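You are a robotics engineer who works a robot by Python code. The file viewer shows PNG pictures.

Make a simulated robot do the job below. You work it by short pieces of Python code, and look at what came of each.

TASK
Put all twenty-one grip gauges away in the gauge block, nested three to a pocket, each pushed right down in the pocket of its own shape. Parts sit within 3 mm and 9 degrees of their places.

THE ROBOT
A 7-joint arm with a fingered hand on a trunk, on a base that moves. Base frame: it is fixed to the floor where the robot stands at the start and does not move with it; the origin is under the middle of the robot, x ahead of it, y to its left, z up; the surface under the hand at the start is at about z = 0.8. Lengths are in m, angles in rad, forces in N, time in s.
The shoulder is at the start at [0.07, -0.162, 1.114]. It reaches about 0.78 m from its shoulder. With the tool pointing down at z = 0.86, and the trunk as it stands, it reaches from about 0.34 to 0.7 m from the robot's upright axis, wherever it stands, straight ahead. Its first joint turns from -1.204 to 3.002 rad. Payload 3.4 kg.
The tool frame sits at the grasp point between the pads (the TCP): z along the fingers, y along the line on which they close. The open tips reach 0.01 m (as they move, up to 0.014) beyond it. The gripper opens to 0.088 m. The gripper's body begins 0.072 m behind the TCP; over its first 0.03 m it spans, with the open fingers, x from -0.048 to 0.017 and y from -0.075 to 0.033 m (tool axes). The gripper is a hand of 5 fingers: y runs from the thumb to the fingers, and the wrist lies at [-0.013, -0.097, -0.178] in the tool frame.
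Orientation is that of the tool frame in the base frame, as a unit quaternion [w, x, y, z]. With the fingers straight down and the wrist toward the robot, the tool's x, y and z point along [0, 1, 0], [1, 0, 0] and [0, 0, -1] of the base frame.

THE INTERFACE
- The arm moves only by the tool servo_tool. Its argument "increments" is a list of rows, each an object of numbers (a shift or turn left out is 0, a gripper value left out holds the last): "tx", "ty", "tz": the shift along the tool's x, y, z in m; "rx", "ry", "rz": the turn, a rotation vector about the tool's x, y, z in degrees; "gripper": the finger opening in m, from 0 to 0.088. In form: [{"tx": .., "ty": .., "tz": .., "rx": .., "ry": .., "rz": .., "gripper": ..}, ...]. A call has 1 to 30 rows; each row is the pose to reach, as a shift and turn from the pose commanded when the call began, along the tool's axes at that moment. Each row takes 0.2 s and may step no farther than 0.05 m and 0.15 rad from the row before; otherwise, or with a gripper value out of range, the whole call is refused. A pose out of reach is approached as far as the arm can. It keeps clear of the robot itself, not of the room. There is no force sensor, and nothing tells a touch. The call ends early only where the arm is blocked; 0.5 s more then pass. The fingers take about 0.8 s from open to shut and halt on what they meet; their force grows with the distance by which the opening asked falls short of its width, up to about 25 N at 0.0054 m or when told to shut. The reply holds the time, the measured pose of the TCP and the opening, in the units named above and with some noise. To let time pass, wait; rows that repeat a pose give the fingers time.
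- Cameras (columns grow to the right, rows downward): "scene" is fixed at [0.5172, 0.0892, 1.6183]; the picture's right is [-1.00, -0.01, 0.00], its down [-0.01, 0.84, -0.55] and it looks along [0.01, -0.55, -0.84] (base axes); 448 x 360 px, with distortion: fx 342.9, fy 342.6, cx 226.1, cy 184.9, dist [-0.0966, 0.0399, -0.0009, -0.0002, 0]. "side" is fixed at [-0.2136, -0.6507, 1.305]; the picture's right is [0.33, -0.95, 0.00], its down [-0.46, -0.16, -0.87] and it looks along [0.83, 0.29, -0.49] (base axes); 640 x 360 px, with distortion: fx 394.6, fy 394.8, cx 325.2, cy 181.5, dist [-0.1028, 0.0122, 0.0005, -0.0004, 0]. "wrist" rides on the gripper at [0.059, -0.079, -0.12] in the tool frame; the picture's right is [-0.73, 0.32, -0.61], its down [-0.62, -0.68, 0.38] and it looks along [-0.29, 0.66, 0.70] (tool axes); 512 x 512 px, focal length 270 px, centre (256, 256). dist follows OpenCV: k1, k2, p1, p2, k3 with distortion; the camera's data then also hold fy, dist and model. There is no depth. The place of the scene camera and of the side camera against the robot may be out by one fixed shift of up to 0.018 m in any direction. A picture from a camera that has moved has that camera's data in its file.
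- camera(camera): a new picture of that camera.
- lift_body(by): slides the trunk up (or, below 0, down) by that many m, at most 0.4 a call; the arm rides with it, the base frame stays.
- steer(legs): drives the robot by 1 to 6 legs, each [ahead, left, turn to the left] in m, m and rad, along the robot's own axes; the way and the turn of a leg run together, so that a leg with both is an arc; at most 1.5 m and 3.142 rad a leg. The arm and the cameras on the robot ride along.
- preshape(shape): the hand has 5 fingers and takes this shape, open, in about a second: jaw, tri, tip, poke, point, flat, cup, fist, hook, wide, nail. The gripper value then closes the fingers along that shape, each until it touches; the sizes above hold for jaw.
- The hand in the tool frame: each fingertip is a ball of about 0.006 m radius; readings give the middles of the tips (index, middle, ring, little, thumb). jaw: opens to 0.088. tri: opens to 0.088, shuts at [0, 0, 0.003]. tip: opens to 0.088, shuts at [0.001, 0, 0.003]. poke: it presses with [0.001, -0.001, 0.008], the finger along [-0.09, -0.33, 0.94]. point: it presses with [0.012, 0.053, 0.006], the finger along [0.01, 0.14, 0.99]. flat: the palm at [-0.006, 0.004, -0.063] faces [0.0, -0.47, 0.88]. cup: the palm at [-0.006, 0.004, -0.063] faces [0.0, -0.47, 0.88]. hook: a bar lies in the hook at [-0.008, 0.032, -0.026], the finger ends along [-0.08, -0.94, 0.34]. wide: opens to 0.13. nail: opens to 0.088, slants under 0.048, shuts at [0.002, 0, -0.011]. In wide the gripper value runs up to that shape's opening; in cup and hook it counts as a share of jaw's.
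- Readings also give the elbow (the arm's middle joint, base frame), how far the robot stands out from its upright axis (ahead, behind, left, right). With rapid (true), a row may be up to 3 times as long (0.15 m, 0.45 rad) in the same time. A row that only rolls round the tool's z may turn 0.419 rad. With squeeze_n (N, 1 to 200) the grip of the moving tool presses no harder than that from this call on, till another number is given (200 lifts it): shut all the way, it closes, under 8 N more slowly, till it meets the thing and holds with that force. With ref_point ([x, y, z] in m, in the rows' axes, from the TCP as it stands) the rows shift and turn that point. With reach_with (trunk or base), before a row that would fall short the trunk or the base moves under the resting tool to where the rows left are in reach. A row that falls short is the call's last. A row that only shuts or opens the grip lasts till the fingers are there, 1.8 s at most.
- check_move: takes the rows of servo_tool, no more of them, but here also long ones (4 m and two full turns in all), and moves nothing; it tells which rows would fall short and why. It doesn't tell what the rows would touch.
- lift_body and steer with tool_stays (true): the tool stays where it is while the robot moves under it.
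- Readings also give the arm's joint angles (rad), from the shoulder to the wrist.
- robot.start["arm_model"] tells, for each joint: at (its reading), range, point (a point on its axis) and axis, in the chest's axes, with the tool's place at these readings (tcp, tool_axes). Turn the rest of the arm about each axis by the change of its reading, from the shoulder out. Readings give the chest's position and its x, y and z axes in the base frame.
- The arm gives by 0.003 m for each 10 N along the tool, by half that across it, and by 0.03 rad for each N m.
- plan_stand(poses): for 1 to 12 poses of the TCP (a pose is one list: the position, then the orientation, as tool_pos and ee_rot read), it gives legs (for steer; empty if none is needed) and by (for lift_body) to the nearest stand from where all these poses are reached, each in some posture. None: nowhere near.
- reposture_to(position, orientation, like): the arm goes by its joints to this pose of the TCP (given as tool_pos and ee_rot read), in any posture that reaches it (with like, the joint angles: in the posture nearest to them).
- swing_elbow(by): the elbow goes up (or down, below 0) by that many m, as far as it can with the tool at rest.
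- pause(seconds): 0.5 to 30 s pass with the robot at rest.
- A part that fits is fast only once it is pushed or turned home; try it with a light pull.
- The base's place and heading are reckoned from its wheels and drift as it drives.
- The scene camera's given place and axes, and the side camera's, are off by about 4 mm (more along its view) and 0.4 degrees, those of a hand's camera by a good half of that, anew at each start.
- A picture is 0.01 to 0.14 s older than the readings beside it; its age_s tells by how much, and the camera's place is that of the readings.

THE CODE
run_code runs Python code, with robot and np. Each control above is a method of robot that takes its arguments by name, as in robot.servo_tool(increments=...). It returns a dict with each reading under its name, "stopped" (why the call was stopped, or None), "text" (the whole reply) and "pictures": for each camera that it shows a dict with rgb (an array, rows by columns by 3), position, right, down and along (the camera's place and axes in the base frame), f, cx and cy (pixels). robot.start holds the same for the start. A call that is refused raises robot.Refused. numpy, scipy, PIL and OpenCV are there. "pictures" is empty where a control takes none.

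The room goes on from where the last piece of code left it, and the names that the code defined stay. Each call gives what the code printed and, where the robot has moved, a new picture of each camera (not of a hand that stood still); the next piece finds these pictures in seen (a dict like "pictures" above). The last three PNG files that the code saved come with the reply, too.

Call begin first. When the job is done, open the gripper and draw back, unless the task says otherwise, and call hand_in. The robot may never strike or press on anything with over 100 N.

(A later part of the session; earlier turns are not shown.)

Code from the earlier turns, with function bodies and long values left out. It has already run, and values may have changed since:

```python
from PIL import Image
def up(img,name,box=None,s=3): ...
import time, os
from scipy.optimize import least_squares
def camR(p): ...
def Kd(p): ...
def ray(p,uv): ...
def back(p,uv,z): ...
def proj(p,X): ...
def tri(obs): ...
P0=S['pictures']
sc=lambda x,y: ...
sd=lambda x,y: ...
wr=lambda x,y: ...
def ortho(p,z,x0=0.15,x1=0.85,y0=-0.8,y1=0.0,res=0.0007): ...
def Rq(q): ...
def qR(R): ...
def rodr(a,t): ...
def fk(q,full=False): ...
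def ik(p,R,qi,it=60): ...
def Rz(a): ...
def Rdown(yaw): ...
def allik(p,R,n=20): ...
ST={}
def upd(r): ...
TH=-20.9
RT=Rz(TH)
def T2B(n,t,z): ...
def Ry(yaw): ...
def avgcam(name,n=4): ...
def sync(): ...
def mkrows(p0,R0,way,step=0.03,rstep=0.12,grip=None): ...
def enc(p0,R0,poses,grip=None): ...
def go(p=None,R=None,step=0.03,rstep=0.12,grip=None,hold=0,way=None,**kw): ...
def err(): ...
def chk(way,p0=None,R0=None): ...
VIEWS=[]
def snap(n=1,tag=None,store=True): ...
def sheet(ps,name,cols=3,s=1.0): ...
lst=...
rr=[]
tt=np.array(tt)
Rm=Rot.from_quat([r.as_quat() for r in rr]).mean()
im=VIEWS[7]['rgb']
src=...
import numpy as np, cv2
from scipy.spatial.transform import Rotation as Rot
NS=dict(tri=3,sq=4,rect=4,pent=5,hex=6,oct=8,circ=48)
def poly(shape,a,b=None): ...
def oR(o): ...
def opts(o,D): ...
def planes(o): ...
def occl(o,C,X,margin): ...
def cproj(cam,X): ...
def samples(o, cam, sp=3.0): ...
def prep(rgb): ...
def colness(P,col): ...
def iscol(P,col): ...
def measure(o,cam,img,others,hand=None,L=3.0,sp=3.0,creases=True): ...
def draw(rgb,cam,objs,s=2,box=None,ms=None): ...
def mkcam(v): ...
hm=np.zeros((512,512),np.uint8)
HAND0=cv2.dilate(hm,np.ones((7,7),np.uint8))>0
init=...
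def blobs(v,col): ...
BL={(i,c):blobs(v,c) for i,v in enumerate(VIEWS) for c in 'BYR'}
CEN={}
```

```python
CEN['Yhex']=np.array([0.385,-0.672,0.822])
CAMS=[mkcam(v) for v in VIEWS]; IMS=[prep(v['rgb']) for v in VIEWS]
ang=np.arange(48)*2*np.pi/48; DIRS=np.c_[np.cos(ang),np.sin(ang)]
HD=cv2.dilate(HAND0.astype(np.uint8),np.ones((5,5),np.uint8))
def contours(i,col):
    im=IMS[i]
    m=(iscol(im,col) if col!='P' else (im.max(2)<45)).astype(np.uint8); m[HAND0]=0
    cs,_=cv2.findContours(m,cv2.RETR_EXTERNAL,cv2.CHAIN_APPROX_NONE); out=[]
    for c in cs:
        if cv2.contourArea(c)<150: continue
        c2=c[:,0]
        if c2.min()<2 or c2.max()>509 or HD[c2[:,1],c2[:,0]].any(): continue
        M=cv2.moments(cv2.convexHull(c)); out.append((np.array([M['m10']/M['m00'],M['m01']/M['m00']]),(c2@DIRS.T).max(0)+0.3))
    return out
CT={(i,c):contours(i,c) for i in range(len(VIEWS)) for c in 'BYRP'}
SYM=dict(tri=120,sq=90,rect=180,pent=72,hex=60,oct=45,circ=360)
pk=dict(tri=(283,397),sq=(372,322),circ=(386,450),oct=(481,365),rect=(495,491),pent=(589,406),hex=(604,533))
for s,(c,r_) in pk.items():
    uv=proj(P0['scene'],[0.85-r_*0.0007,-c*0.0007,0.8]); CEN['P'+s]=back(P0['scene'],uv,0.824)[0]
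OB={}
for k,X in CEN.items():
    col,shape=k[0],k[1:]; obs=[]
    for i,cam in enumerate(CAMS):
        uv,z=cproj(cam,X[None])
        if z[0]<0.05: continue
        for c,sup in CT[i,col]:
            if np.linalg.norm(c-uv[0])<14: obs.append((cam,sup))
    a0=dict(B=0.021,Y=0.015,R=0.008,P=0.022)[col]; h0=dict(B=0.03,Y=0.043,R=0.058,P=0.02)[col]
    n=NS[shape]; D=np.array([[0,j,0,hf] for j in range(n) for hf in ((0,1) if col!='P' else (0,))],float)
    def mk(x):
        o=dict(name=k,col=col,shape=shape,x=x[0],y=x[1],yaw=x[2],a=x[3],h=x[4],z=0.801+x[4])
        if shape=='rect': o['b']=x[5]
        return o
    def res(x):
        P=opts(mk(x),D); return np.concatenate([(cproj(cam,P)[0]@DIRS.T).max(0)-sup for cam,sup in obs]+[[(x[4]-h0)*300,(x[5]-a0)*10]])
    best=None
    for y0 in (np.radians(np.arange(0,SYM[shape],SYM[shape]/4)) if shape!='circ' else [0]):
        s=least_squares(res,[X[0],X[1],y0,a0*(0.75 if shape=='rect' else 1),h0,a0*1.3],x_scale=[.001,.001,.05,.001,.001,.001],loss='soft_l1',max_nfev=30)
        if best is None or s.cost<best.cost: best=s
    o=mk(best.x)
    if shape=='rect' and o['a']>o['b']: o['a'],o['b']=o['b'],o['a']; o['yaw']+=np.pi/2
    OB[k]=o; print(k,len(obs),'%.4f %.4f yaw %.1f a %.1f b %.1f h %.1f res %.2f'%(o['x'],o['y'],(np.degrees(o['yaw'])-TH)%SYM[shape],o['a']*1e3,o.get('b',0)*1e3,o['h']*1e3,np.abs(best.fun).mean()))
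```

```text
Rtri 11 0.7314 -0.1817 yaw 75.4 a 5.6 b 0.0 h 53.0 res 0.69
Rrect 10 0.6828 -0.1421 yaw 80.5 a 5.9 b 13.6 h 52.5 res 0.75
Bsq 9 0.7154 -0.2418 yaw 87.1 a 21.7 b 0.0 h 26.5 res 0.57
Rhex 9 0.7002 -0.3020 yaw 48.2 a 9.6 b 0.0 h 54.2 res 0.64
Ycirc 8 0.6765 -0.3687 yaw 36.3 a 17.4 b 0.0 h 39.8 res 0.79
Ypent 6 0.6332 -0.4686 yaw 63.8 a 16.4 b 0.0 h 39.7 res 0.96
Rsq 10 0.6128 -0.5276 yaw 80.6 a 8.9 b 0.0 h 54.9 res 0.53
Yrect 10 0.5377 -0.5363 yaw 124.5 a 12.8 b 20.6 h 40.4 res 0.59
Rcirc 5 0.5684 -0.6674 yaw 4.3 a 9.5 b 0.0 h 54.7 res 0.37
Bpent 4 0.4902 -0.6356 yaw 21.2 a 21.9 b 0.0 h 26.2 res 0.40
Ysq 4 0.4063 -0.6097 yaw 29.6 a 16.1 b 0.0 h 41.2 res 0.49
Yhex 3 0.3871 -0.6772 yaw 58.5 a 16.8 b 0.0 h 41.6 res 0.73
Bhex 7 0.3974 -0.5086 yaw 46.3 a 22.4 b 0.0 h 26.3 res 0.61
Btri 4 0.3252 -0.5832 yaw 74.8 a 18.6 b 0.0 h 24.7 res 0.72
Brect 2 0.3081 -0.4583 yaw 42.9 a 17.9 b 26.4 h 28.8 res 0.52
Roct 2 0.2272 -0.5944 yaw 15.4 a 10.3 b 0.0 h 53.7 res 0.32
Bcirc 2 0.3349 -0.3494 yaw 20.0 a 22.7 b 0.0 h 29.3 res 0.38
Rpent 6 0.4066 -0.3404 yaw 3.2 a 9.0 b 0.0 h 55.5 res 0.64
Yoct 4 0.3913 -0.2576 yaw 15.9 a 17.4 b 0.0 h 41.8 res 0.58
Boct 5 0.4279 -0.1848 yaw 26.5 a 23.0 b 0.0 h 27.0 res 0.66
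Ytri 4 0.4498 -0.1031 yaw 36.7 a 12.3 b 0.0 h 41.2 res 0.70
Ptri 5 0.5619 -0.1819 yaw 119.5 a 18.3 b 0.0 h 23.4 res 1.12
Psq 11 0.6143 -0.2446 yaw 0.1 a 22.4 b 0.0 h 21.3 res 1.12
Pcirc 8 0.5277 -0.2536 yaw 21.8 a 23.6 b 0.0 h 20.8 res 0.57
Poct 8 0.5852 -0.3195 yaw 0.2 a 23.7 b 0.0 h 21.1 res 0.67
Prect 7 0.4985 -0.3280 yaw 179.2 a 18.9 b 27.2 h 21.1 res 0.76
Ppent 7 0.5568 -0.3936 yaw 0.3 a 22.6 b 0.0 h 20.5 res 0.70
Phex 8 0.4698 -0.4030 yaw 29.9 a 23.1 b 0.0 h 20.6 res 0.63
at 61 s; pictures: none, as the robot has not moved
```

```python
for k,o in OB.items():
    if o['col'] in 'BY':
        w=0.0048 if o['col']=='B' else 0.0063
        o['ai']=o['a']-w
        if 'b' in o: o['bi']=o['b']-w
    if o['col']=='P': o['z']=0.822;o['h']=0.015
OB['K']=dict(name='K',col='K',shape='rect',x=0.5505,y=-0.3065,z=0.822,h=0.02,yaw=np.radians(TH),a=0.0775,b=0.1585)
def camJ(cam,X,nr):
    # d(n.uv)/dX  and wrt camera (dC, dtheta world, f)
    Xc=(X-cam['C'])@cam['R']; z=Xc[:,2]; f=cam['f']
    g=np.c_[nr[:,0]*f/z,nr[:,1]*f/z,-f*(nr[:,0]*Xc[:,0]+nr[:,1]*Xc[:,1])/z**2]@cam['R'].T
    return g,np.c_[-g,-np.cross(X-cam['C'],g)],(nr*Xc[:,:2]).sum(1)/z
def camupd(cam,d):
    cam['C']=cam['C']+d[:3]; cam['R']=Rot.from_rotvec(d[3:6]).as_matrix()@cam['R']
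def ba(cams,meas,params,campri,it=3,ffree=False,ppri=None,cs=0.35):
    # meas: list of (ci,obj,m); params: list of list of (obj,key) tied; campri: per camera None(fixed) or (C0,R0,sp,sr)
    pidx={}
    for j,pl in enumerate(params):
        for o,k in pl: pidx.setdefault(id(o),[]).append((j,k))
    npar=len(params); cidx={}; n=npar
    for i,c in enumerate(campri):
        if c is not None: cidx[i]=n;n+=6
    fi=n; n+=1
    for _ in range(it):
        H=np.eye(n)*1e-3;b=np.zeros(n); allr=[]
        for ci,o,m in meas:
            cam=cams[ci]; X=opts(o,m['D']); r=((cproj(cam,X)[0]-m['uv'])*m['nr']).sum(1); m['r']=r; allr.append(r)
            g,Jc,Jf=camJ(cam,X,m['nr']); cols=[];J=[]
            for j,k in pidx.get(id(o),[]):
                o2=dict(o); o2[k]=o.get(k,0)+1e-5; J.append(((opts(o2,m['D'])-X)*g).sum(1)/1e-5); cols.append(j)
            if ci in cidx: J+=list(Jc.T); cols+=list(range(cidx[ci],cidx[ci]+6))
            if ffree: J.append(Jf); cols.append(fi)
            if not J: continue
            J=np.array(J).T; w=m['w']/(1+(r/cs)**2)/0.5**2
            H[np.ix_(cols,cols)]+=J.T@(J*w[:,None]); b[cols]-=J.T@(w*r)
        for i,c0 in cidx.items():
            C0,R0,sp,sr=campri[i]; e=np.r_[cams[i]['C']-C0,Rot.from_matrix(cams[i]['R']@R0.T).as_rotvec()]; w=np.r_[[sp**-2]*3,[sr**-2]*3]
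            H[range(c0,c0+6),range(c0,c0+6)]+=w; b[c0:c0+6]-=w*e
        for j,pl in enumerate(params):
            o,k=pl[0]
            H[j,j]+=1/(0.2**2 if k in('yaw','rx','ry') else 0.01**2)
            if ppri and ppri[j] is not None: v0,s=ppri[j]; H[j,j]+=s**-2; b[j]-=(o.get(k,0)-v0)/s**2
        d=np.linalg.solve(H,b)
        for j,pl in enumerate(params):
            for o,k in pl: o[k]=o.get(k,0)+d[j]
        for i,c0 in cidx.items(): camupd(cams[i],d[c0:c0+6])
        if ffree:
            for c in cams: c['f']+=d[fi]
    r=np.concatenate(allr); ba.H=H
    return len(r),np.median(np.abs(r)),np.mean(np.abs(r)>1)
def measall(cams,ims,objs,L,hands=None,sp=3.0,others=None):
    out=[]
    for ci,cam in enumerate(cams):
        for o in objs:
            uv,z=cproj(cam,np.array([[o['x'],o['y'],o['z']]]))
            if o['col']!='K' and (z[0]<0.04 or uv.min()<-40 or uv.max()>ims[ci].shape[1]+40): continue
            m=measure(o,cam,ims[ci],others if others is not None else objs,HAND0 if hands is None else hands[ci],L,sp if o['col']!='K' else sp*3)
            if m is not None and len(m['D'])>=3: out.append((ci,o,m))
    return out
objs=list(OB.values())
def allparams():
    ps=[]
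    for o in objs:
        for k in ['x','y','yaw','a','b','ai','bi']:
            if k in o and not(k=='yaw' and o['shape']=='circ'): ps.append([(o,k)])
    ps.append([(o,'z') for o in objs if o['col'] in 'PK'])
    for c in 'BYR':
        ps.append([(o,'z') for o in objs if o['col']==c]); ps.append([(o,'h') for o in objs if o['col']==c])
    return ps
for c,h in zip('BYR',(0.027,0.041,0.055)):
    for o in objs:
        if o['col']==c: o['h']=h;o['z']=0.801+h
for o in objs:
    if o['shape']=='circ': o['yaw']=0
CAM0=[mkcam(v) for v in VIEWS]
pri=[(c['C'],c['R'],0.002,0.005) for c in CAM0]
for L in (6,4,3,2,2):
    t=time.time(); MS=measall(CAMS,IMS,objs,L); print(L,ba(CAMS,MS,allparams(),pri,it=4,cs=L/4,ffree=L<3),time.time()-t,CAMS[0]['f'])
def show(o): 
    return '%-6s %.4f %.4f %.4f yaw %6.1f '%(o['name'],o['x'],o['y'],o['z'],(np.degrees(o['yaw'])-TH)%SYM[o['shape']])+' '.join('%s %.2f'%(k,o[k]*1e3) for k in('a','b','ai','bi','h') if k in o)
for s in SYM:
    for c in 'PBYR': print(show(OB[c+s]))
print(show(OB['K']))
Image.fromarray(draw(VIEWS[11]['rgb'],CAMS[11],objs,3,(0,60,400,512),[m for ci,o,m in MS if ci==11])).save('a.png')
```

```text
6 (14443, np.float64(0.11717414748601296), np.float64(0.05435158900505435)) 2.93557071685791 270.5
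4 (14904, np.float64(0.1083981975617736), np.float64(0.03589640365002684)) 3.0159311294555664 270.5
3 (14939, np.float64(0.10296865991791594), np.float64(0.025704531762500836)) 2.866624355316162 270.5
2 (14953, np.float64(0.10108831930863735), np.float64(0.01618404333578546)) 2.6525847911834717 270.4658790733257
2 (14908, np.float64(0.09894889587976409), np.float64(0.01482425543332439)) 2.698498249053955 270.4644874693638
Ptri   0.5653 -0.1829 0.8224 yaw  119.9 a 19.87 h 15.00
Btri   0.3255 -0.5833 0.8286 yaw   74.9 a 19.06 ai 13.43 h 27.48
Ytri   0.4505 -0.1044 0.8426 yaw   37.7 a 12.36 ai 6.73 h 41.62
Rtri   0.7314 -0.1822 0.8565 yaw   71.8 a 5.82 h 55.55
Psq    0.6154 -0.2449 0.8224 yaw   89.9 a 23.34 h 15.00
Bsq    0.7161 -0.2420 0.8286 yaw   86.7 a 22.48 ai 16.74 h 27.48
Ysq    0.4071 -0.6106 0.8426 yaw   29.8 a 15.93 ai 10.25 h 41.62
Rsq    0.6136 -0.5284 0.8565 yaw   80.3 a 9.31 h 55.55
Prect  0.4995 -0.3289 0.8224 yaw  179.8 a 19.86 b 27.95 h 15.00
Brect  0.3083 -0.4587 0.8286 yaw   42.9 a 19.04 b 27.07 ai 13.45 bi 21.37 h 27.48
Yrect  0.5379 -0.5371 0.8426 yaw  124.3 a 12.41 b 20.39 ai 6.71 bi 14.75 h 41.62
Rrect  0.6821 -0.1430 0.8565 yaw   79.0 a 5.81 b 13.68 h 55.55
Ppent  0.5580 -0.3943 0.8224 yaw   71.9 a 23.38 h 15.00
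Bpent  0.4910 -0.6364 0.8286 yaw   20.6 a 22.57 ai 16.80 h 27.48
Ypent  0.6329 -0.4691 0.8426 yaw   64.8 a 15.98 ai 10.18 h 41.62
Rpent  0.4072 -0.3409 0.8565 yaw    3.1 a 9.35 h 55.55
Phex   0.4707 -0.4036 0.8224 yaw   29.7 a 23.85 h 15.00
Bhex   0.3979 -0.5088 0.8286 yaw   46.5 a 23.09 ai 17.30 h 27.48
Yhex   0.3881 -0.6781 0.8426 yaw   59.0 a 16.49 ai 10.63 h 41.62
Rhex   0.7011 -0.3019 0.8565 yaw   47.1 a 9.89 h 55.55
Poct   0.5867 -0.3195 0.8224 yaw   44.9 a 24.24 h 15.00
Boct   0.4281 -0.1858 0.8286 yaw   26.2 a 23.42 ai 17.74 h 27.48
Yoct   0.3921 -0.2583 0.8426 yaw   15.4 a 16.92 ai 11.16 h 41.62
Roct   0.2284 -0.5946 0.8565 yaw   18.8 a 10.49 h 55.55
Pcirc  0.5283 -0.2543 0.8224 yaw   20.9 a 23.79 h 15.00
Bcirc  0.3350 -0.3495 0.8286 yaw   20.9 a 23.06 ai 17.24 h 27.48
Ycirc  0.6772 -0.3687 0.8426 yaw   20.9 a 16.46 ai 10.54 h 41.62
Rcirc  0.5695 -0.6687 0.8565 yaw   20.9 a 9.84 h 55.55
K      0.5503 -0.3057 0.8224 yaw  179.9 a 77.86 b 159.79 h 20.00
at 61 s; pictures: a.png
```

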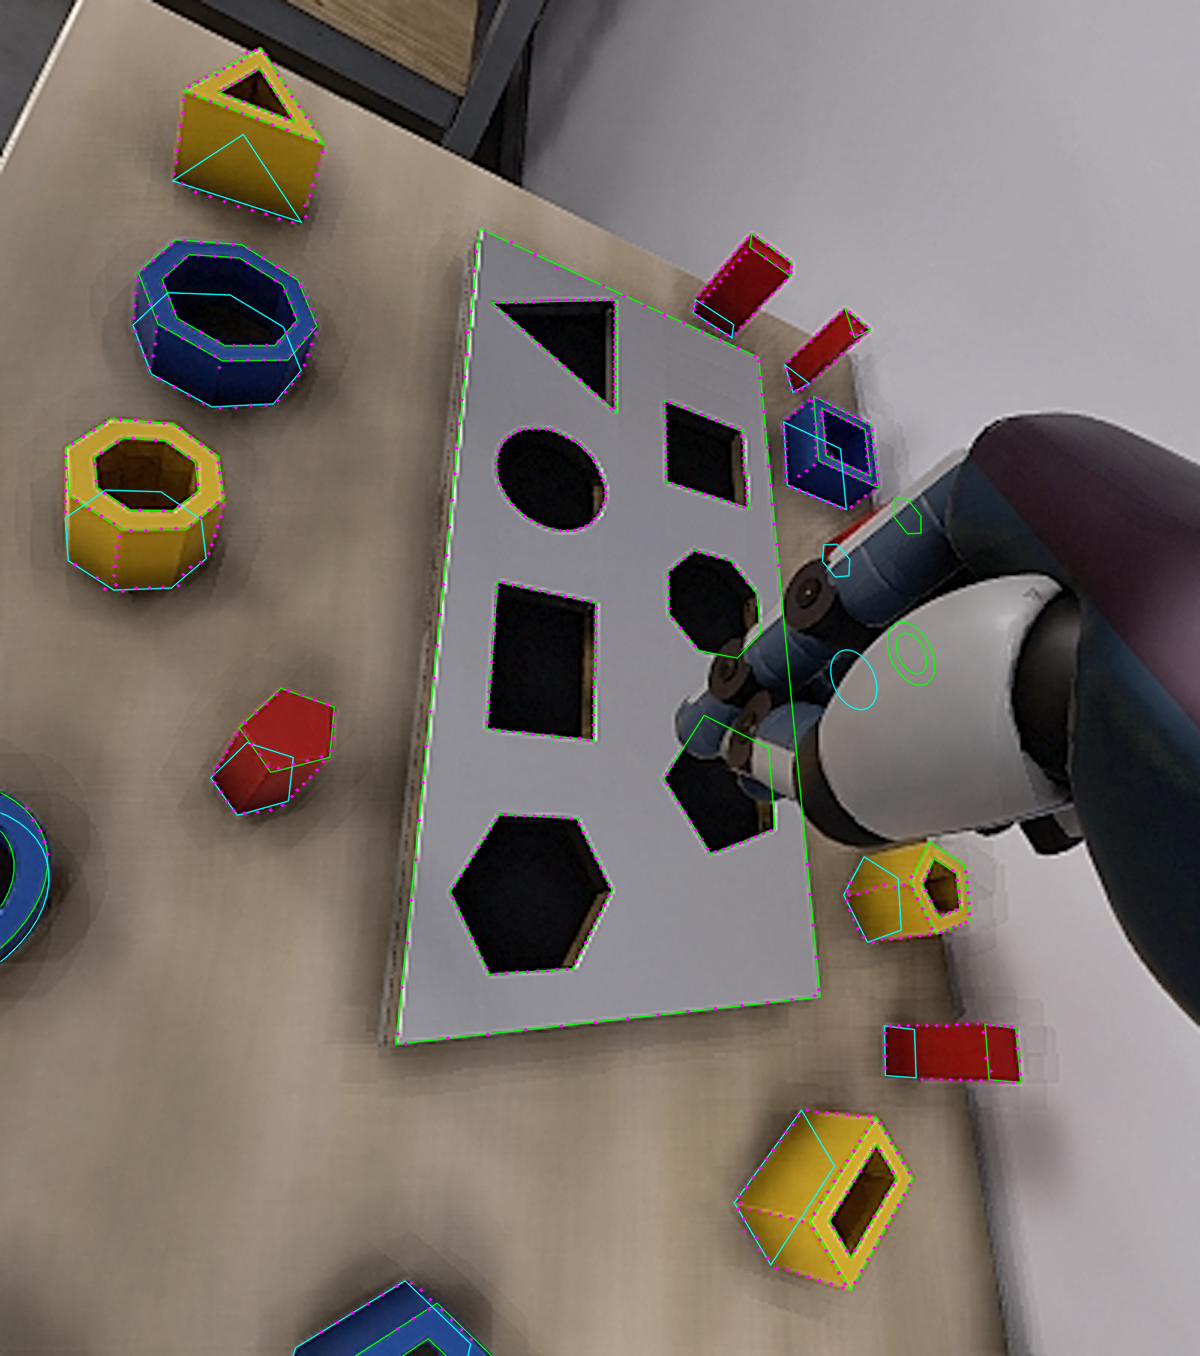

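```python
def handeye(poses,cams,x0t,x0R,sw=0.0007,rw=0.0012,scale=True):
    c0=np.array([0.55,-0.3,0.82])
    def f(x):
        Rw=Rot.from_rotvec(x[9:12]).as_matrix(); Rx=x0R@Rot.from_rotvec(x[3:6]).as_matrix(); out=[]
        for (p,R),c in zip(poses,cams):
            C=c0+Rw@(c['C']-c0)*(1+x[12]*scale)+x[6:9]
            out.append(np.r_[(C-(p+R@(x0t+x[:3])))/sw,Rot.from_matrix(Rw@c['R']@(R@Rx).T).as_rotvec()/rw])
        return np.r_[np.concatenate(out),x[:3]/0.004,x[12]*10]
    s=least_squares(f,np.zeros(13),x_scale=0.001); r=s.fun[:-4].reshape(-1,6)
    cov=np.linalg.inv(s.jac.T@s.jac)
    return s.x,r[:,:3]*sw*1e3,np.degrees(r[:,3:]*rw),np.sqrt(np.diag(cov))
xa,rp,rr_,sg=handeye([(c['C'],c['R']) for c in CAM0],CAMS,np.zeros(3),np.eye(3)); print(xa,sg,rp.std(0),rr_.std(0)); rpa=rp
xb,rp,rr_,sg=handeye([(v['tp'],v['tR']) for v in VIEWS],CAMS,tt.mean(0),Rm.as_matrix()); print(xb,sg,rp.std(0),rr_.std(0))
print(np.c_[rpa,rp])
```

```text
[-0.0003  0.0002 -0.0007 -0.0002  0.0047  0.0024 -0.0004 -0.0001  0.0003 -0.0002 -0.0007 -0.0029  0.0001] [0.0024 0.0016 0.0028 0.0008 0.0007 0.0008 0.0004 0.0004 0.004  0.0005 0.0006 0.001  0.001 ] [0.7593 0.5667 0.7762] [0.0489 0.0665 0.0532]
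[-0.     -0.0009  0.0002  0.      0.0044  0.003  -0.0006 -0.0003  0.0002  0.0004 -0.001  -0.0031 -0.0009] [0.0004 0.0004 0.004  0.0008 0.0007 0.0008 0.0004 0.0004 0.004  0.0005 0.0006 0.001  0.001 ] [0.5519 0.7391 0.5861] [0.0581 0.0647 0.0661]
[[ 0.6651  0.44    0.7093 -0.3994  1.1868  0.4545]
 [-0.1986  1.2016  0.7971 -0.0815  0.3444  0.6217]
 [ 0.4654 -0.9454 -1.0153  0.8059 -0.2013 -0.1264]
 [ 0.3725  0.2897 -0.1883  0.7587 -1.1176 -0.3438]
 [-0.1775  0.4252  0.0652 -0.1367  0.6491 -1.5108]
 [ 0.5123  0.1561  1.9236 -0.559   0.0477  0.7751]
 [-0.8477 -0.3728 -0.2129  0.296  -0.7942  0.5816]
 [-0.0679 -0.9933  0.7474 -0.5624 -0.5689  0.3479]
 [ 0.2055 -0.0363  1.3323  0.2947  0.528  -0.0136]
 [ 0.5972  0.0272 -0.378   0.8786 -0.794   0.8104]
 [ 0.3741 -0.0717  0.0399 -0.4972  0.844  -0.0681]
 [ 0.378  -0.2894 -0.7534 -0.5451 -0.6633  0.0721]
 [-0.1853  0.2332  0.227   0.712   1.2522  0.271 ]
 [ 0.7455 -0.0577 -0.4676 -0.7805  0.0451 -0.9867]
 [ 0.6922 -0.7341 -0.4366 -0.2385 -0.3826 -0.4887]
 [ 0.4172  1.0712 -0.7871 -0.1661  0.2491 -0.6311]
 [-2.2791 -0.5428 -0.6363  0.1583 -0.5858 -0.0447]
 [-0.2915  0.0447 -0.9802 -0.6864  0.9808  0.3192]
 [-1.3774  0.1546  0.0139  0.7486 -1.0196 -0.0396]]
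at 61 s; pictures: none, as the robot has not moved
```

```python
TC=tt.mean(0)+xb[:3]; RC=Rm.as_matrix()@Rot.from_rotvec(xb[3:6]).as_matrix()
# move the model into the readings' frame
Rw=Rot.from_rotvec([0,0,xb[11]]).as_matrix(); c0=np.array([0.55,-0.3,0.82])
for o in objs:
    X=c0+Rw@(np.array([o['x'],o['y'],o['z']])-c0)+xb[6:9]; o['x'],o['y'],o['z']=X; o['yaw']+=xb[11]
for c in CAMS: c['C']=c0+Rw@(c['C']-c0)+xb[6:9]; c['R']=Rw@c['R']
way=[(T2B(0.50,-0.33,1.08),Ry(20)),(T2B(0.42,-0.40,1.15),Ry(-45))]
print(chk(way)[:400])
```

```text
every row is in reach
fingertips at the last pose, as now bent (base frame): [[0.256, -0.52, 1.148], [0.243, -0.526, 1.148], [0.23, -0.529, 1.204], [0.22, -0.532, 1.209], [0.251, -0.526, 1.15]]
at 63 s; pictures: scene, wrist, side
```

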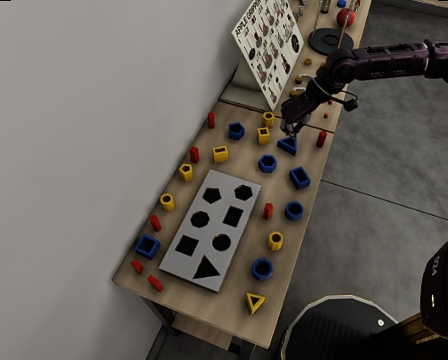

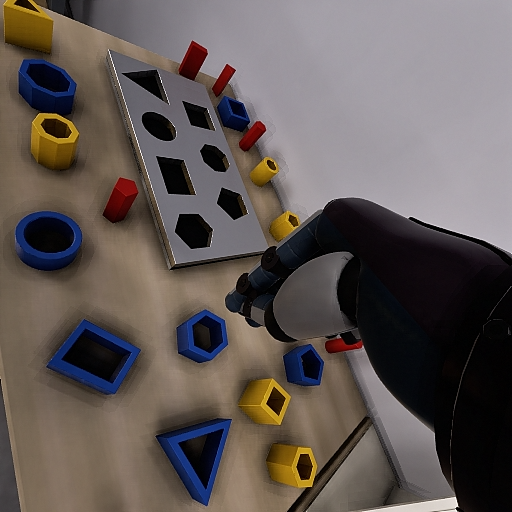

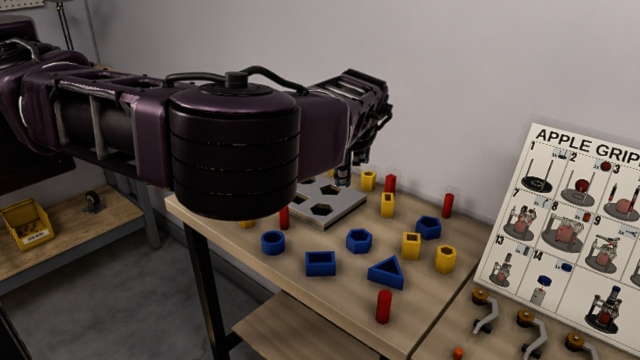

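```python
go(way=way)
print(ST['r']['text'])
def toolview(v,p,R,x=0.0,res=0.0003):
    ys=np.arange(-0.09,0.09,res); zs=np.arange(-0.13,0.03,res); Y,Z=np.meshgrid(ys,zs)
    X=p+np.c_[np.full(Y.size,x),Y.ravel(),Z.ravel()]@R.T
    uv=proj(v,X).astype(np.float32); im=cv2.remap(v['rgb'],uv[:,0].reshape(Y.shape),uv[:,1].reshape(Y.shape),cv2.INTER_CUBIC)
    im=(255*(im/255.)**0.6).astype(np.uint8)
    for y in np.arange(-0.08,0.081,0.02):
        for z in np.arange(-0.12,0.021,0.02): cv2.circle(im,(int((y+.09)/res),int((z+.13)/res)),2,(0,255,0) if abs(y)+abs(z)>1e-6 else (255,0,0),-1)
    return im
ims=[];HW={}
for g in (0.02,0.04,0.06):
    r=go(grip=g,hold=2); v=robot.camera(camera='side')['pictures']['side']; ims.append(toolview(v,ST['p'],ST['R'])); HW[g]=snap(store=False); print(r['fingertips'])
sheet(ims,'a.png'); sheet(list(HW.values()),'b.png')
```

```text
clock: 71.1
tool_pos: [0.2497, -0.5225, 1.1501]
ee_rot: [0.001, 0.978, 0.211, 0.001]
gripper_width: 0.0
shape: tri
fingertips: [[0.0078, -0.001, 0.0016], [-0.0082, -0.0006, 0.0021], [-0.0214, -0.0041, -0.0534], [-0.0304, -0.005, -0.0588], [0.0001, 0.0018, -0.0004]]
joint angles: [0.36, 2.194, -0.209, 2.206, 1.518, -1.196, 1.363]
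elbow: [-0.0605, -0.4226, 1.3598]
joints allow a turn about the tool's z of: [1.047, -2.094]
trunk travel left (down, up): [-0.67, 0.27]
robot x, y, heading: [0.0548, -0.0243, -0.363]
stands out: [0.396, 0.261, 0.261, 0.494]
chest position: [0.0547, -0.025, 1.1832]
chest axes: [[0.9337, -0.358, 0.0001], [0.358, 0.9337, 0.0023], [-0.0009, -0.0021, 1.0]]
[[0.0072, 0.0156, 0.0028], [-0.0073, 0.0165, 0.0042], [-0.0213, -0.0056, -0.0467], [-0.0298, -0.0076, -0.0516], [0.0001, -0.0167, 0.002]]
[[0.0068, 0.0263, 0.0027], [-0.0067, 0.0256, 0.0033], [-0.0213, -0.0056, -0.0467], [-0.0298, -0.0076, -0.0516], [-0.0007, -0.0263, 0.002]]
[[0.0067, 0.0357, 0.0032], [-0.0073, 0.0362, 0.0042], [-0.0213, -0.0056, -0.0467], [-0.0298, -0.0076, -0.0516], [-0.0004, -0.0362, 0.003]]
at 77 s; pictures: scene, wrist, side, a.png, b.png
```

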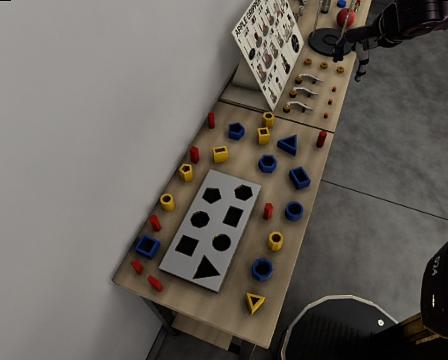

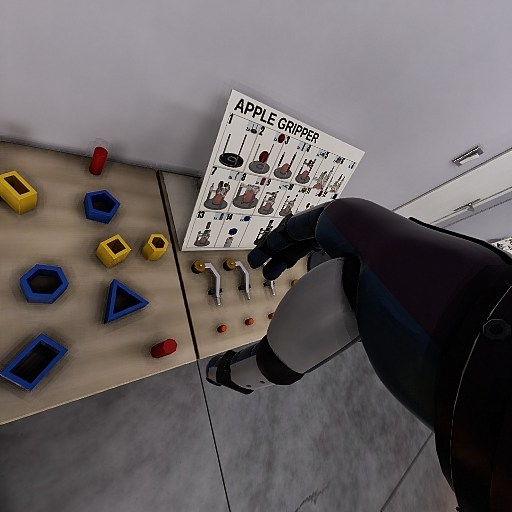

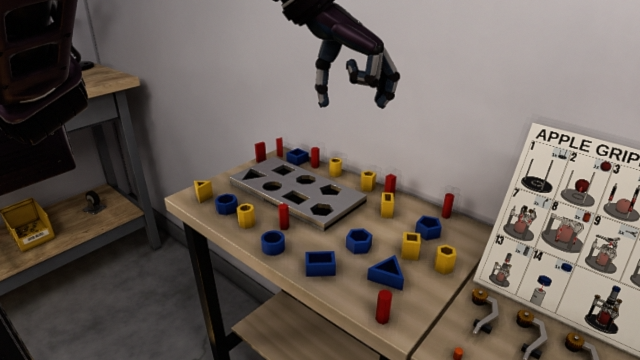

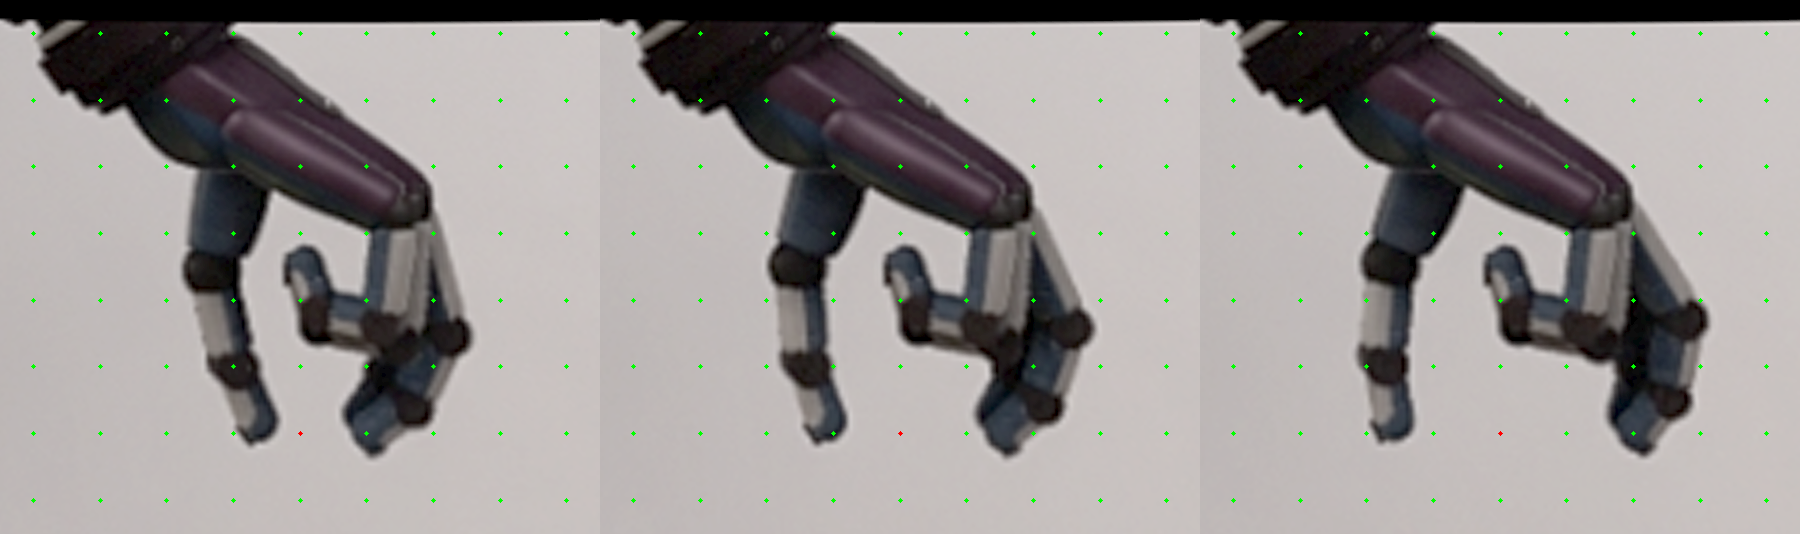

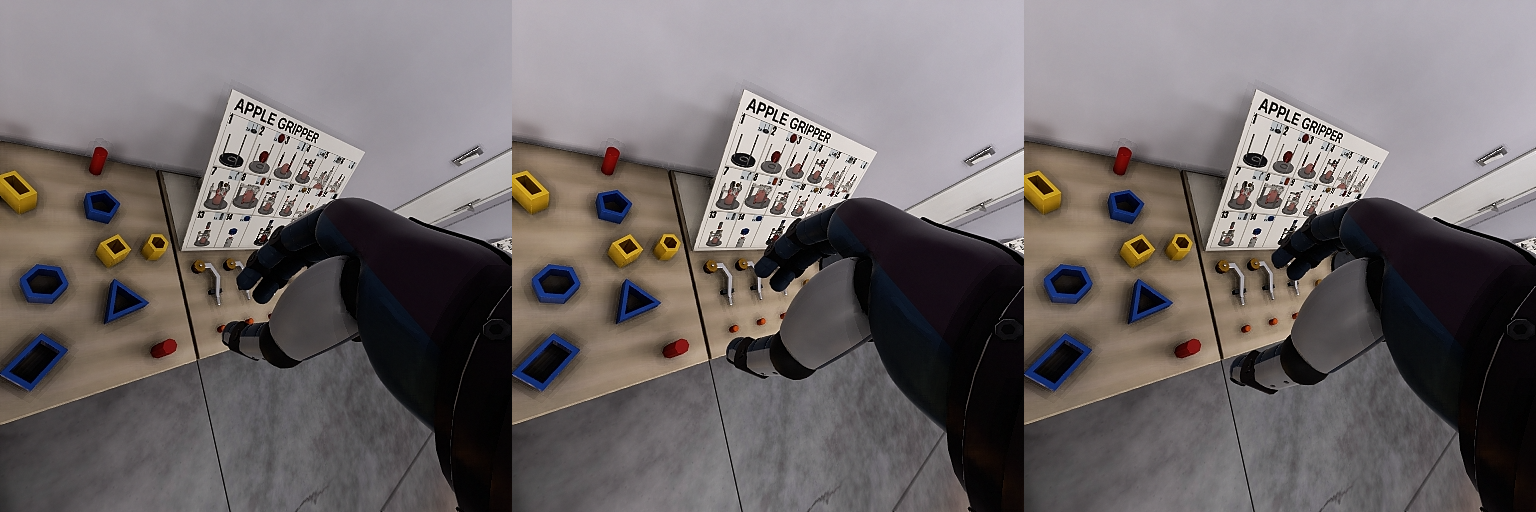

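```python
def tplane(v,cam,z,n0,n1,t0,t1,res,g=0.5):
    ns=np.arange(n1,n0,-res); ts=np.arange(t1,t0,-res); N,T=np.meshgrid(ns,ts,indexing='ij')
    X=np.c_[N.ravel(),T.ravel(),np.full(N.size,z)]@RT.T
    uv=cproj(cam,X)[0].astype(np.float32); im=cv2.remap(v['rgb'],uv[:,0].reshape(N.shape),uv[:,1].reshape(N.shape),cv2.INTER_CUBIC)
    im=(255*(im/255.)**g).astype(np.uint8)
    for n in np.arange(np.ceil(n0*50)/50,n1,0.02):
        y=int((n1-n)/res); cv2.line(im,(0,y),(25,y),(0,255,0),1); cv2.putText(im,'%.2f'%n,(28,y+4),0,0.4,(0,255,0))
    return im
a=[tplane(VIEWS[i],CAMS[i],0,0.74,0.92,0.25,0.65,0.0008) for i in (14,15,13)]
b=[tplane(VIEWS[i],CAMS[i],0.801,0.70,0.88,-0.25,0.15,0.0008,0.8) for i in (2,4,3)]
sheet(a+b,'a.png',3)
for i in (14,15,13): print(RT.T@CAMS[i]['C'])
for k,o in OB.items(): print(k,(RT.T@[o['x'],o['y'],o['z']]).round(3),round((np.degrees(o['yaw'])-TH)%SYM[o['shape']],1))
```

```text
[0.4011 0.0417 1.0797]
[0.5007 0.0528 1.0712]
[ 0.4021 -0.0866  1.0787]
Rtri [0.748 0.09  0.857] 71.7
Rrect [0.688 0.109 0.857] 78.8
Bsq [0.755 0.028 0.829] 86.5
Rhex [ 0.762 -0.033  0.857] 46.9
Ycirc [ 0.764 -0.104  0.843] 20.7
Ypent [ 0.758 -0.213  0.843] 64.6
Rsq [ 0.761 -0.276  0.857] 80.1
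Yrect [ 0.693 -0.311  0.843] 124.2
Rcirc [ 0.769 -0.423  0.857] 20.7
Bpent [ 0.684 -0.42   0.829] 20.5
Ysq [ 0.597 -0.426  0.843] 29.7
Yhex [ 0.603 -0.496  0.843] 58.8
Bhex [ 0.552 -0.334  0.829] 46.3
Btri [ 0.511 -0.429  0.829] 74.7
Brect [ 0.45  -0.319  0.829] 42.8
Roct [ 0.424 -0.474  0.857] 18.7
Bcirc [ 0.437 -0.207  0.829] 20.7
Rpent [ 0.501 -0.173  0.857] 2.9
Yoct [ 0.458 -0.101  0.843] 15.3
Boct [ 0.466 -0.021  0.829] 26.0
Ytri [0.458 0.063 0.843] 37.5
Ptri [0.593 0.03  0.823] 119.7
Psq [ 0.662 -0.01   0.823] 89.7
Pcirc [ 0.584 -0.05   0.823] 20.7
Poct [ 0.662 -0.09   0.823] 44.7
Prect [ 0.583 -0.129  0.823] 179.7
Ppent [ 0.661 -0.17   0.823] 71.7
Phex [ 0.583 -0.21   0.823] 29.5
K [ 0.623 -0.09   0.823] 179.7
at 77 s; pictures: a.png
```

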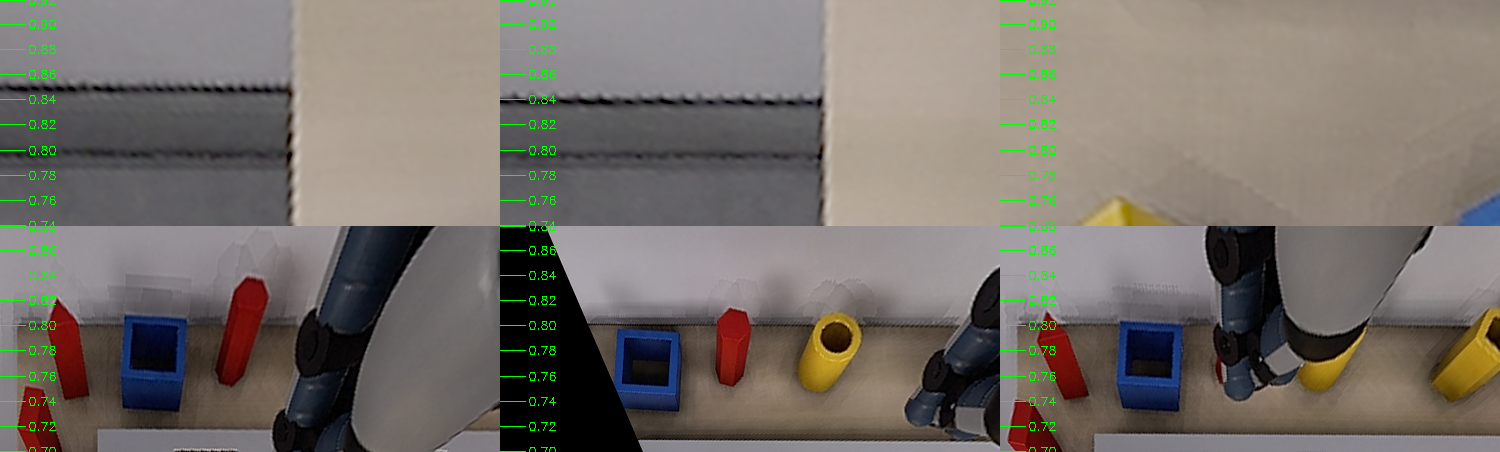

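```python
FC=270.5
for c in CAMS: c['f']=FC
HP={0.0:[(325,205),(290,228),(262,252),(240,272),(228,288),(223,305),(232,314),(240,316),(244,316),(245,316),(246,316),(244,316),(240,316),(240,318),(241,322),(246,327),(265,332),(285,346),(325,342),(358,342)],
0.02:[(325,205),(285,221),(265,232),(249,252),(240,269),(236,286),(244,293),(252,293),(254,302),(262,306),(273,297),(268,320),(245,318),(225,322),(220,335),(228,350),(255,362),(280,370),(302,364),(358,342)],
0.04:[(325,205),(298,214),(270,227),(252,244),(247,256),(242,271),(249,279),(257,279),(258,288),(267,293),(278,285),(266,330),(240,335),(220,337),(213,347),(220,365),(240,378),(275,382),(300,380),(358,342)],
0.06:[(325,205),(300,211),(272,223),(255,241),(251,250),(248,262),(254,269),(262,269),(263,278),(272,283),(282,277),(265,338),(240,348),(212,357),(205,368),(212,385),(240,396),(270,389),(300,383),(358,342)],
0.088:[(325,203),(305,209),(280,220),(262,236),(258,242),(256,250),(262,256),(270,256),(271,266),(280,270),(288,270),(254,342),(222,358),(196,388),(191,404),(200,420),(230,410),(270,384),(302,372),(358,342)]}
HREST=[(362,348),(395,395),(432,432),(432,470),(450,512),(512,512),(512,255),(470,238),(420,214),(370,198),(340,194)]
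def handmask(w,dil=5):
    ks=sorted(HP); A=np.array([HP[k] for k in ks],float)
    P=np.array([[np.interp(w,ks,A[:,i,j]) for j in range(2)] for i in range(A.shape[1])])
    m=np.zeros((512,512),np.uint8); cv2.fillPoly(m,[np.r_[P,HREST].round().astype(np.int32)],1)
    return cv2.dilate(m,np.ones((dil,dil),np.uint8))>0
ims=[]
for g,v in list(HW.items()):
    cam=dict(C=TC,R=RC,f=FC,cx=256,cy=256); uv,z=cproj(cam,v['tips'][[0,1,4]])
    box=(190,210,320,410);s=4
    im=draw(v['rgb'],cam,[],s,box); im=(255*(im/255.)**0.7).astype(np.uint8)
    for u,zz in zip(uv,z): cv2.circle(im,tuple((((u-box[:2])+.5)*s).astype(int)),int(0.006*FC/zz*s),(0,255,0),1)
    cs,_=cv2.findContours(handmask(g).astype(np.uint8),cv2.RETR_EXTERNAL,cv2.CHAIN_APPROX_NONE)
    cv2.polylines(im,[((cs[0][:,0]-box[:2]+.5)*s).astype(np.int32)],True,(255,0,0),1)
    ims.append(im)
sheet(ims,'a.png'); print(TC)
```

```text
[ 0.059  -0.0796 -0.1213]
at 77 s; pictures: a.png
```

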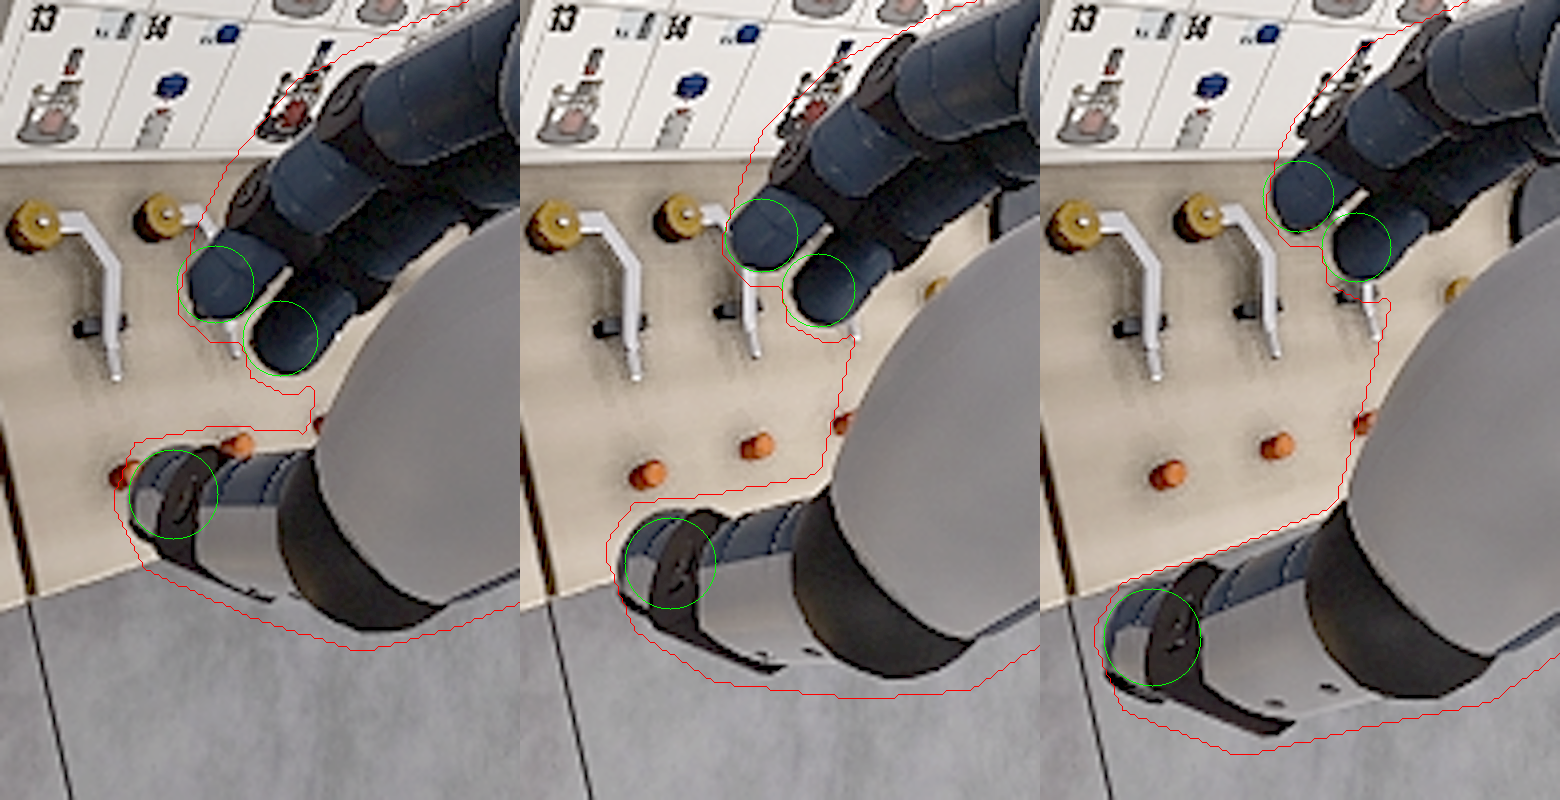

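```python
TC[2]+=0.0007
for o in objs:o['z']-=0.0007
for c in CAMS:c['C'][2]-=0.0007
ZT=0.8007
ST['G']=(np.eye(3),np.zeros(3))  # world(model) = G[0]@robot+G[1]
def r2w(p,R): return ST['G'][0]@p+ST['G'][1],ST['G'][0]@R
def w2r(p,R): return ST['G'][0].T@(p-ST['G'][1]),ST['G'][0].T@R
HELD={'o':None}
def statics(excl=()): return [o for o in OB.values() if o is not HELD['o'] and not o.get('lost') and not any(o is e for e in excl)]
def locate(v,excl=(),Ls=(4,2.5,2),sp=0.0008,verbose=False):
    # mean of the two noisy readings as prior
    R1=v['tR']@RC; C1=v['tp']+v['tR']@TC
    c=mkcam(v); R2=c['R']@(Rm.as_matrix().T@RC); C2=c['C']+v['tR']@(TC-tt.mean(0))
    C0=(C1+C2)/2; R0=Rot.from_matrix([R1,R2]).mean().as_matrix(); C0,R0=r2w(C0,R0)
    cam=dict(C=C0.copy(),R=R0.copy(),f=FC,cx=256.,cy=256.); im=prep(v['rgb']); hm=handmask(v['grip'])
    ob=statics(excl); oth=[o for o in OB.values() if not o.get('lost')]
    if HELD['o'] is not None: setheld(R0@RC.T,C0-R0@RC.T@TC)
    for L in Ls:
        ms=measall([cam],[im],ob,L,[hm],others=oth)
        if not ms: st=(0,0,0);break
        st=ba([cam],ms,[],[(C0,R0,sp,sp*2.5)],it=3,cs=max(L/5,0.35))
    R=cam['R']@RC.T; p=cam['C']-R@TC
    v.update(cam=cam,im=im,hm=hm,wp=p,wR=R,ms=ms,st=st,dC=cam['C']-C0)
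    if verbose: print('loc',st,'dC',(cam['C']-C0)*1e3)
    return v
def look(n=1,**kw): return locate(snap(n,store=False),**kw)
def rvd(R): return np.degrees(Rot.from_matrix(R).as_rotvec())
go(way=[(T2B(0.50,-0.33,1.06),Ry(0)),(T2B(0.58,-0.15,0.92),Ry(0))])
print(ST['q'])
def rel(d=(0,0,0),rv=(0,0,0),**kw):
    G=ST['G'][0]
    return go(ST['cp']+G.T@np.array(d,float),Rot.from_rotvec(G.T@np.radians(rv)).as_matrix()@ST['cR'],**kw)
v0=look(verbose=True); print((v0['wp']-ST['cp'])*1e3,rvd(v0['wR']@ST['cR'].T))
for d,rv in [((0,0,0),(0,0,0)),((0.001,0,0),(0,0,0)),((0,0.0005,0),(0,0,0)),((-0.001,0,0),(0,0,0)),((0,0,0),(0,0,2)),((0,0,0),(1,0,0)),((0,0,0),(-1,0,0)),((0,0,-0.02),(0,0,0)),((0,0,-0.01),(0,0,0)),((0,0,0.03),(0,0,0))]:
    rel(d,rv,step=0.01); v=look()
    print(np.array(d)*1e3,rv,'->',(v['wp']-v0['wp'])*1e3,rvd(v['wR']@v0['wR'].T),v['st'][:2],ST['r']['chest position'][2]); v0=v
```

```text
[-1.168  2.499  0.677  1.97   0.777 -0.787  1.763]
loc (952, np.float64(0.09192326598357825), np.float64(0.0063025210084033615)) dC [-0.0686  0.3383  0.1006]
[ 0.9924 -0.6027 -0.3838] [0.0543 0.1428 0.1944]
[0. 0. 0.] (0, 0, 0) -> [ 0.0292  0.0581 -0.0312] [-0.0009  0.0061  0.0095] (953, np.float64(0.09210161237581017)) 1.1841
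[1. 0. 0.] (0, 0, 0) -> [ 0.4303 -0.1906  0.4447] [-0.0014 -0.0039  0.0014] (955, np.float64(0.09602398871553497)) 1.1841
[0.  0.5 0. ] (0, 0, 0) -> [0.3997 0.8662 0.4212] [-0.0014 -0.0042  0.002 ] (947, np.float64(0.09386343926159069)) 1.1841
[-1.  0.  0.] (0, 0, 0) -> [-1.1596 -0.4424 -0.1364] [-0.0014  0.0037 -0.0152] (956, np.float64(0.09344681475651644)) 1.1841
[0. 0. 0.] (0, 0, 2) -> [0.5309 0.4788 0.519 ] [0.1078 0.0346 2.045 ] (958, np.float64(0.08863505419122199)) 1.1841
[0. 0. 0.] (1, 0, 0) -> [-0.3585  0.9263 -0.1445] [0.8488 0.0802 0.0114] (943, np.float64(0.09075278483594464)) 1.1841
[0. 0. 0.] (-1, 0, 0) -> [-0.2271  0.3155 -0.1768] [-0.6082  0.0366 -0.0194] (957, np.float64(0.09067725223176093)) 1.1841
[  0.   0. -20.] (0, 0, 0) -> [ -1.2715  -1.7146 -19.7348] [-0.0213 -0.0159 -0.0006] (904, np.float64(0.09789279089921252)) 1.1843
SHORT 0.010195359275355384 clock: 90.6
tool_pos: [0.4871, -0.3481, 0.9]
ee_rot: [-0.005, 0.813, 0.583, 0.0]
gripper_width: 0.0587
shape: tri
fingertips: [[0.0067, 0.0357, 0.0032], [-0.0073, 0.0362, 0.0042], [-0.0213, -0.0056, -0.0467], [-0.0298, -0.0076, -0.0516], [-0.0004, -0.0362, 0.003]]
joint angles: [-1.166, 2.555, 0.576, 1.951, 0.679, -0.696, 1.874]
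elbow: [0.2403, -0.4356, 1.2671]
out of reach, approached as far as t
Traceback (most recent call last):
  File "code21", line 36, in <module>
    rel(d,rv,step=0.01); v=look()
    ~~~^^^^^^^^^^^^^^^^
  File "code21", line 33, in rel
    return go(ST['cp']+G.T@np.array(d,float),Rot.from_rotvec(G.T@np.radians(rv)).as_matrix()@ST['cR'],**kw)
  File "code9", line 31, in go
    print('SHORT',e,r['text'][:400]); sync(); raise RuntimeError('move short')
                                              ^^^^^^^^^^^^^^^^^^^^^^^^^^^^^^^^
RuntimeError: move short
at 91 s; pictures: scene, wrist, side
```

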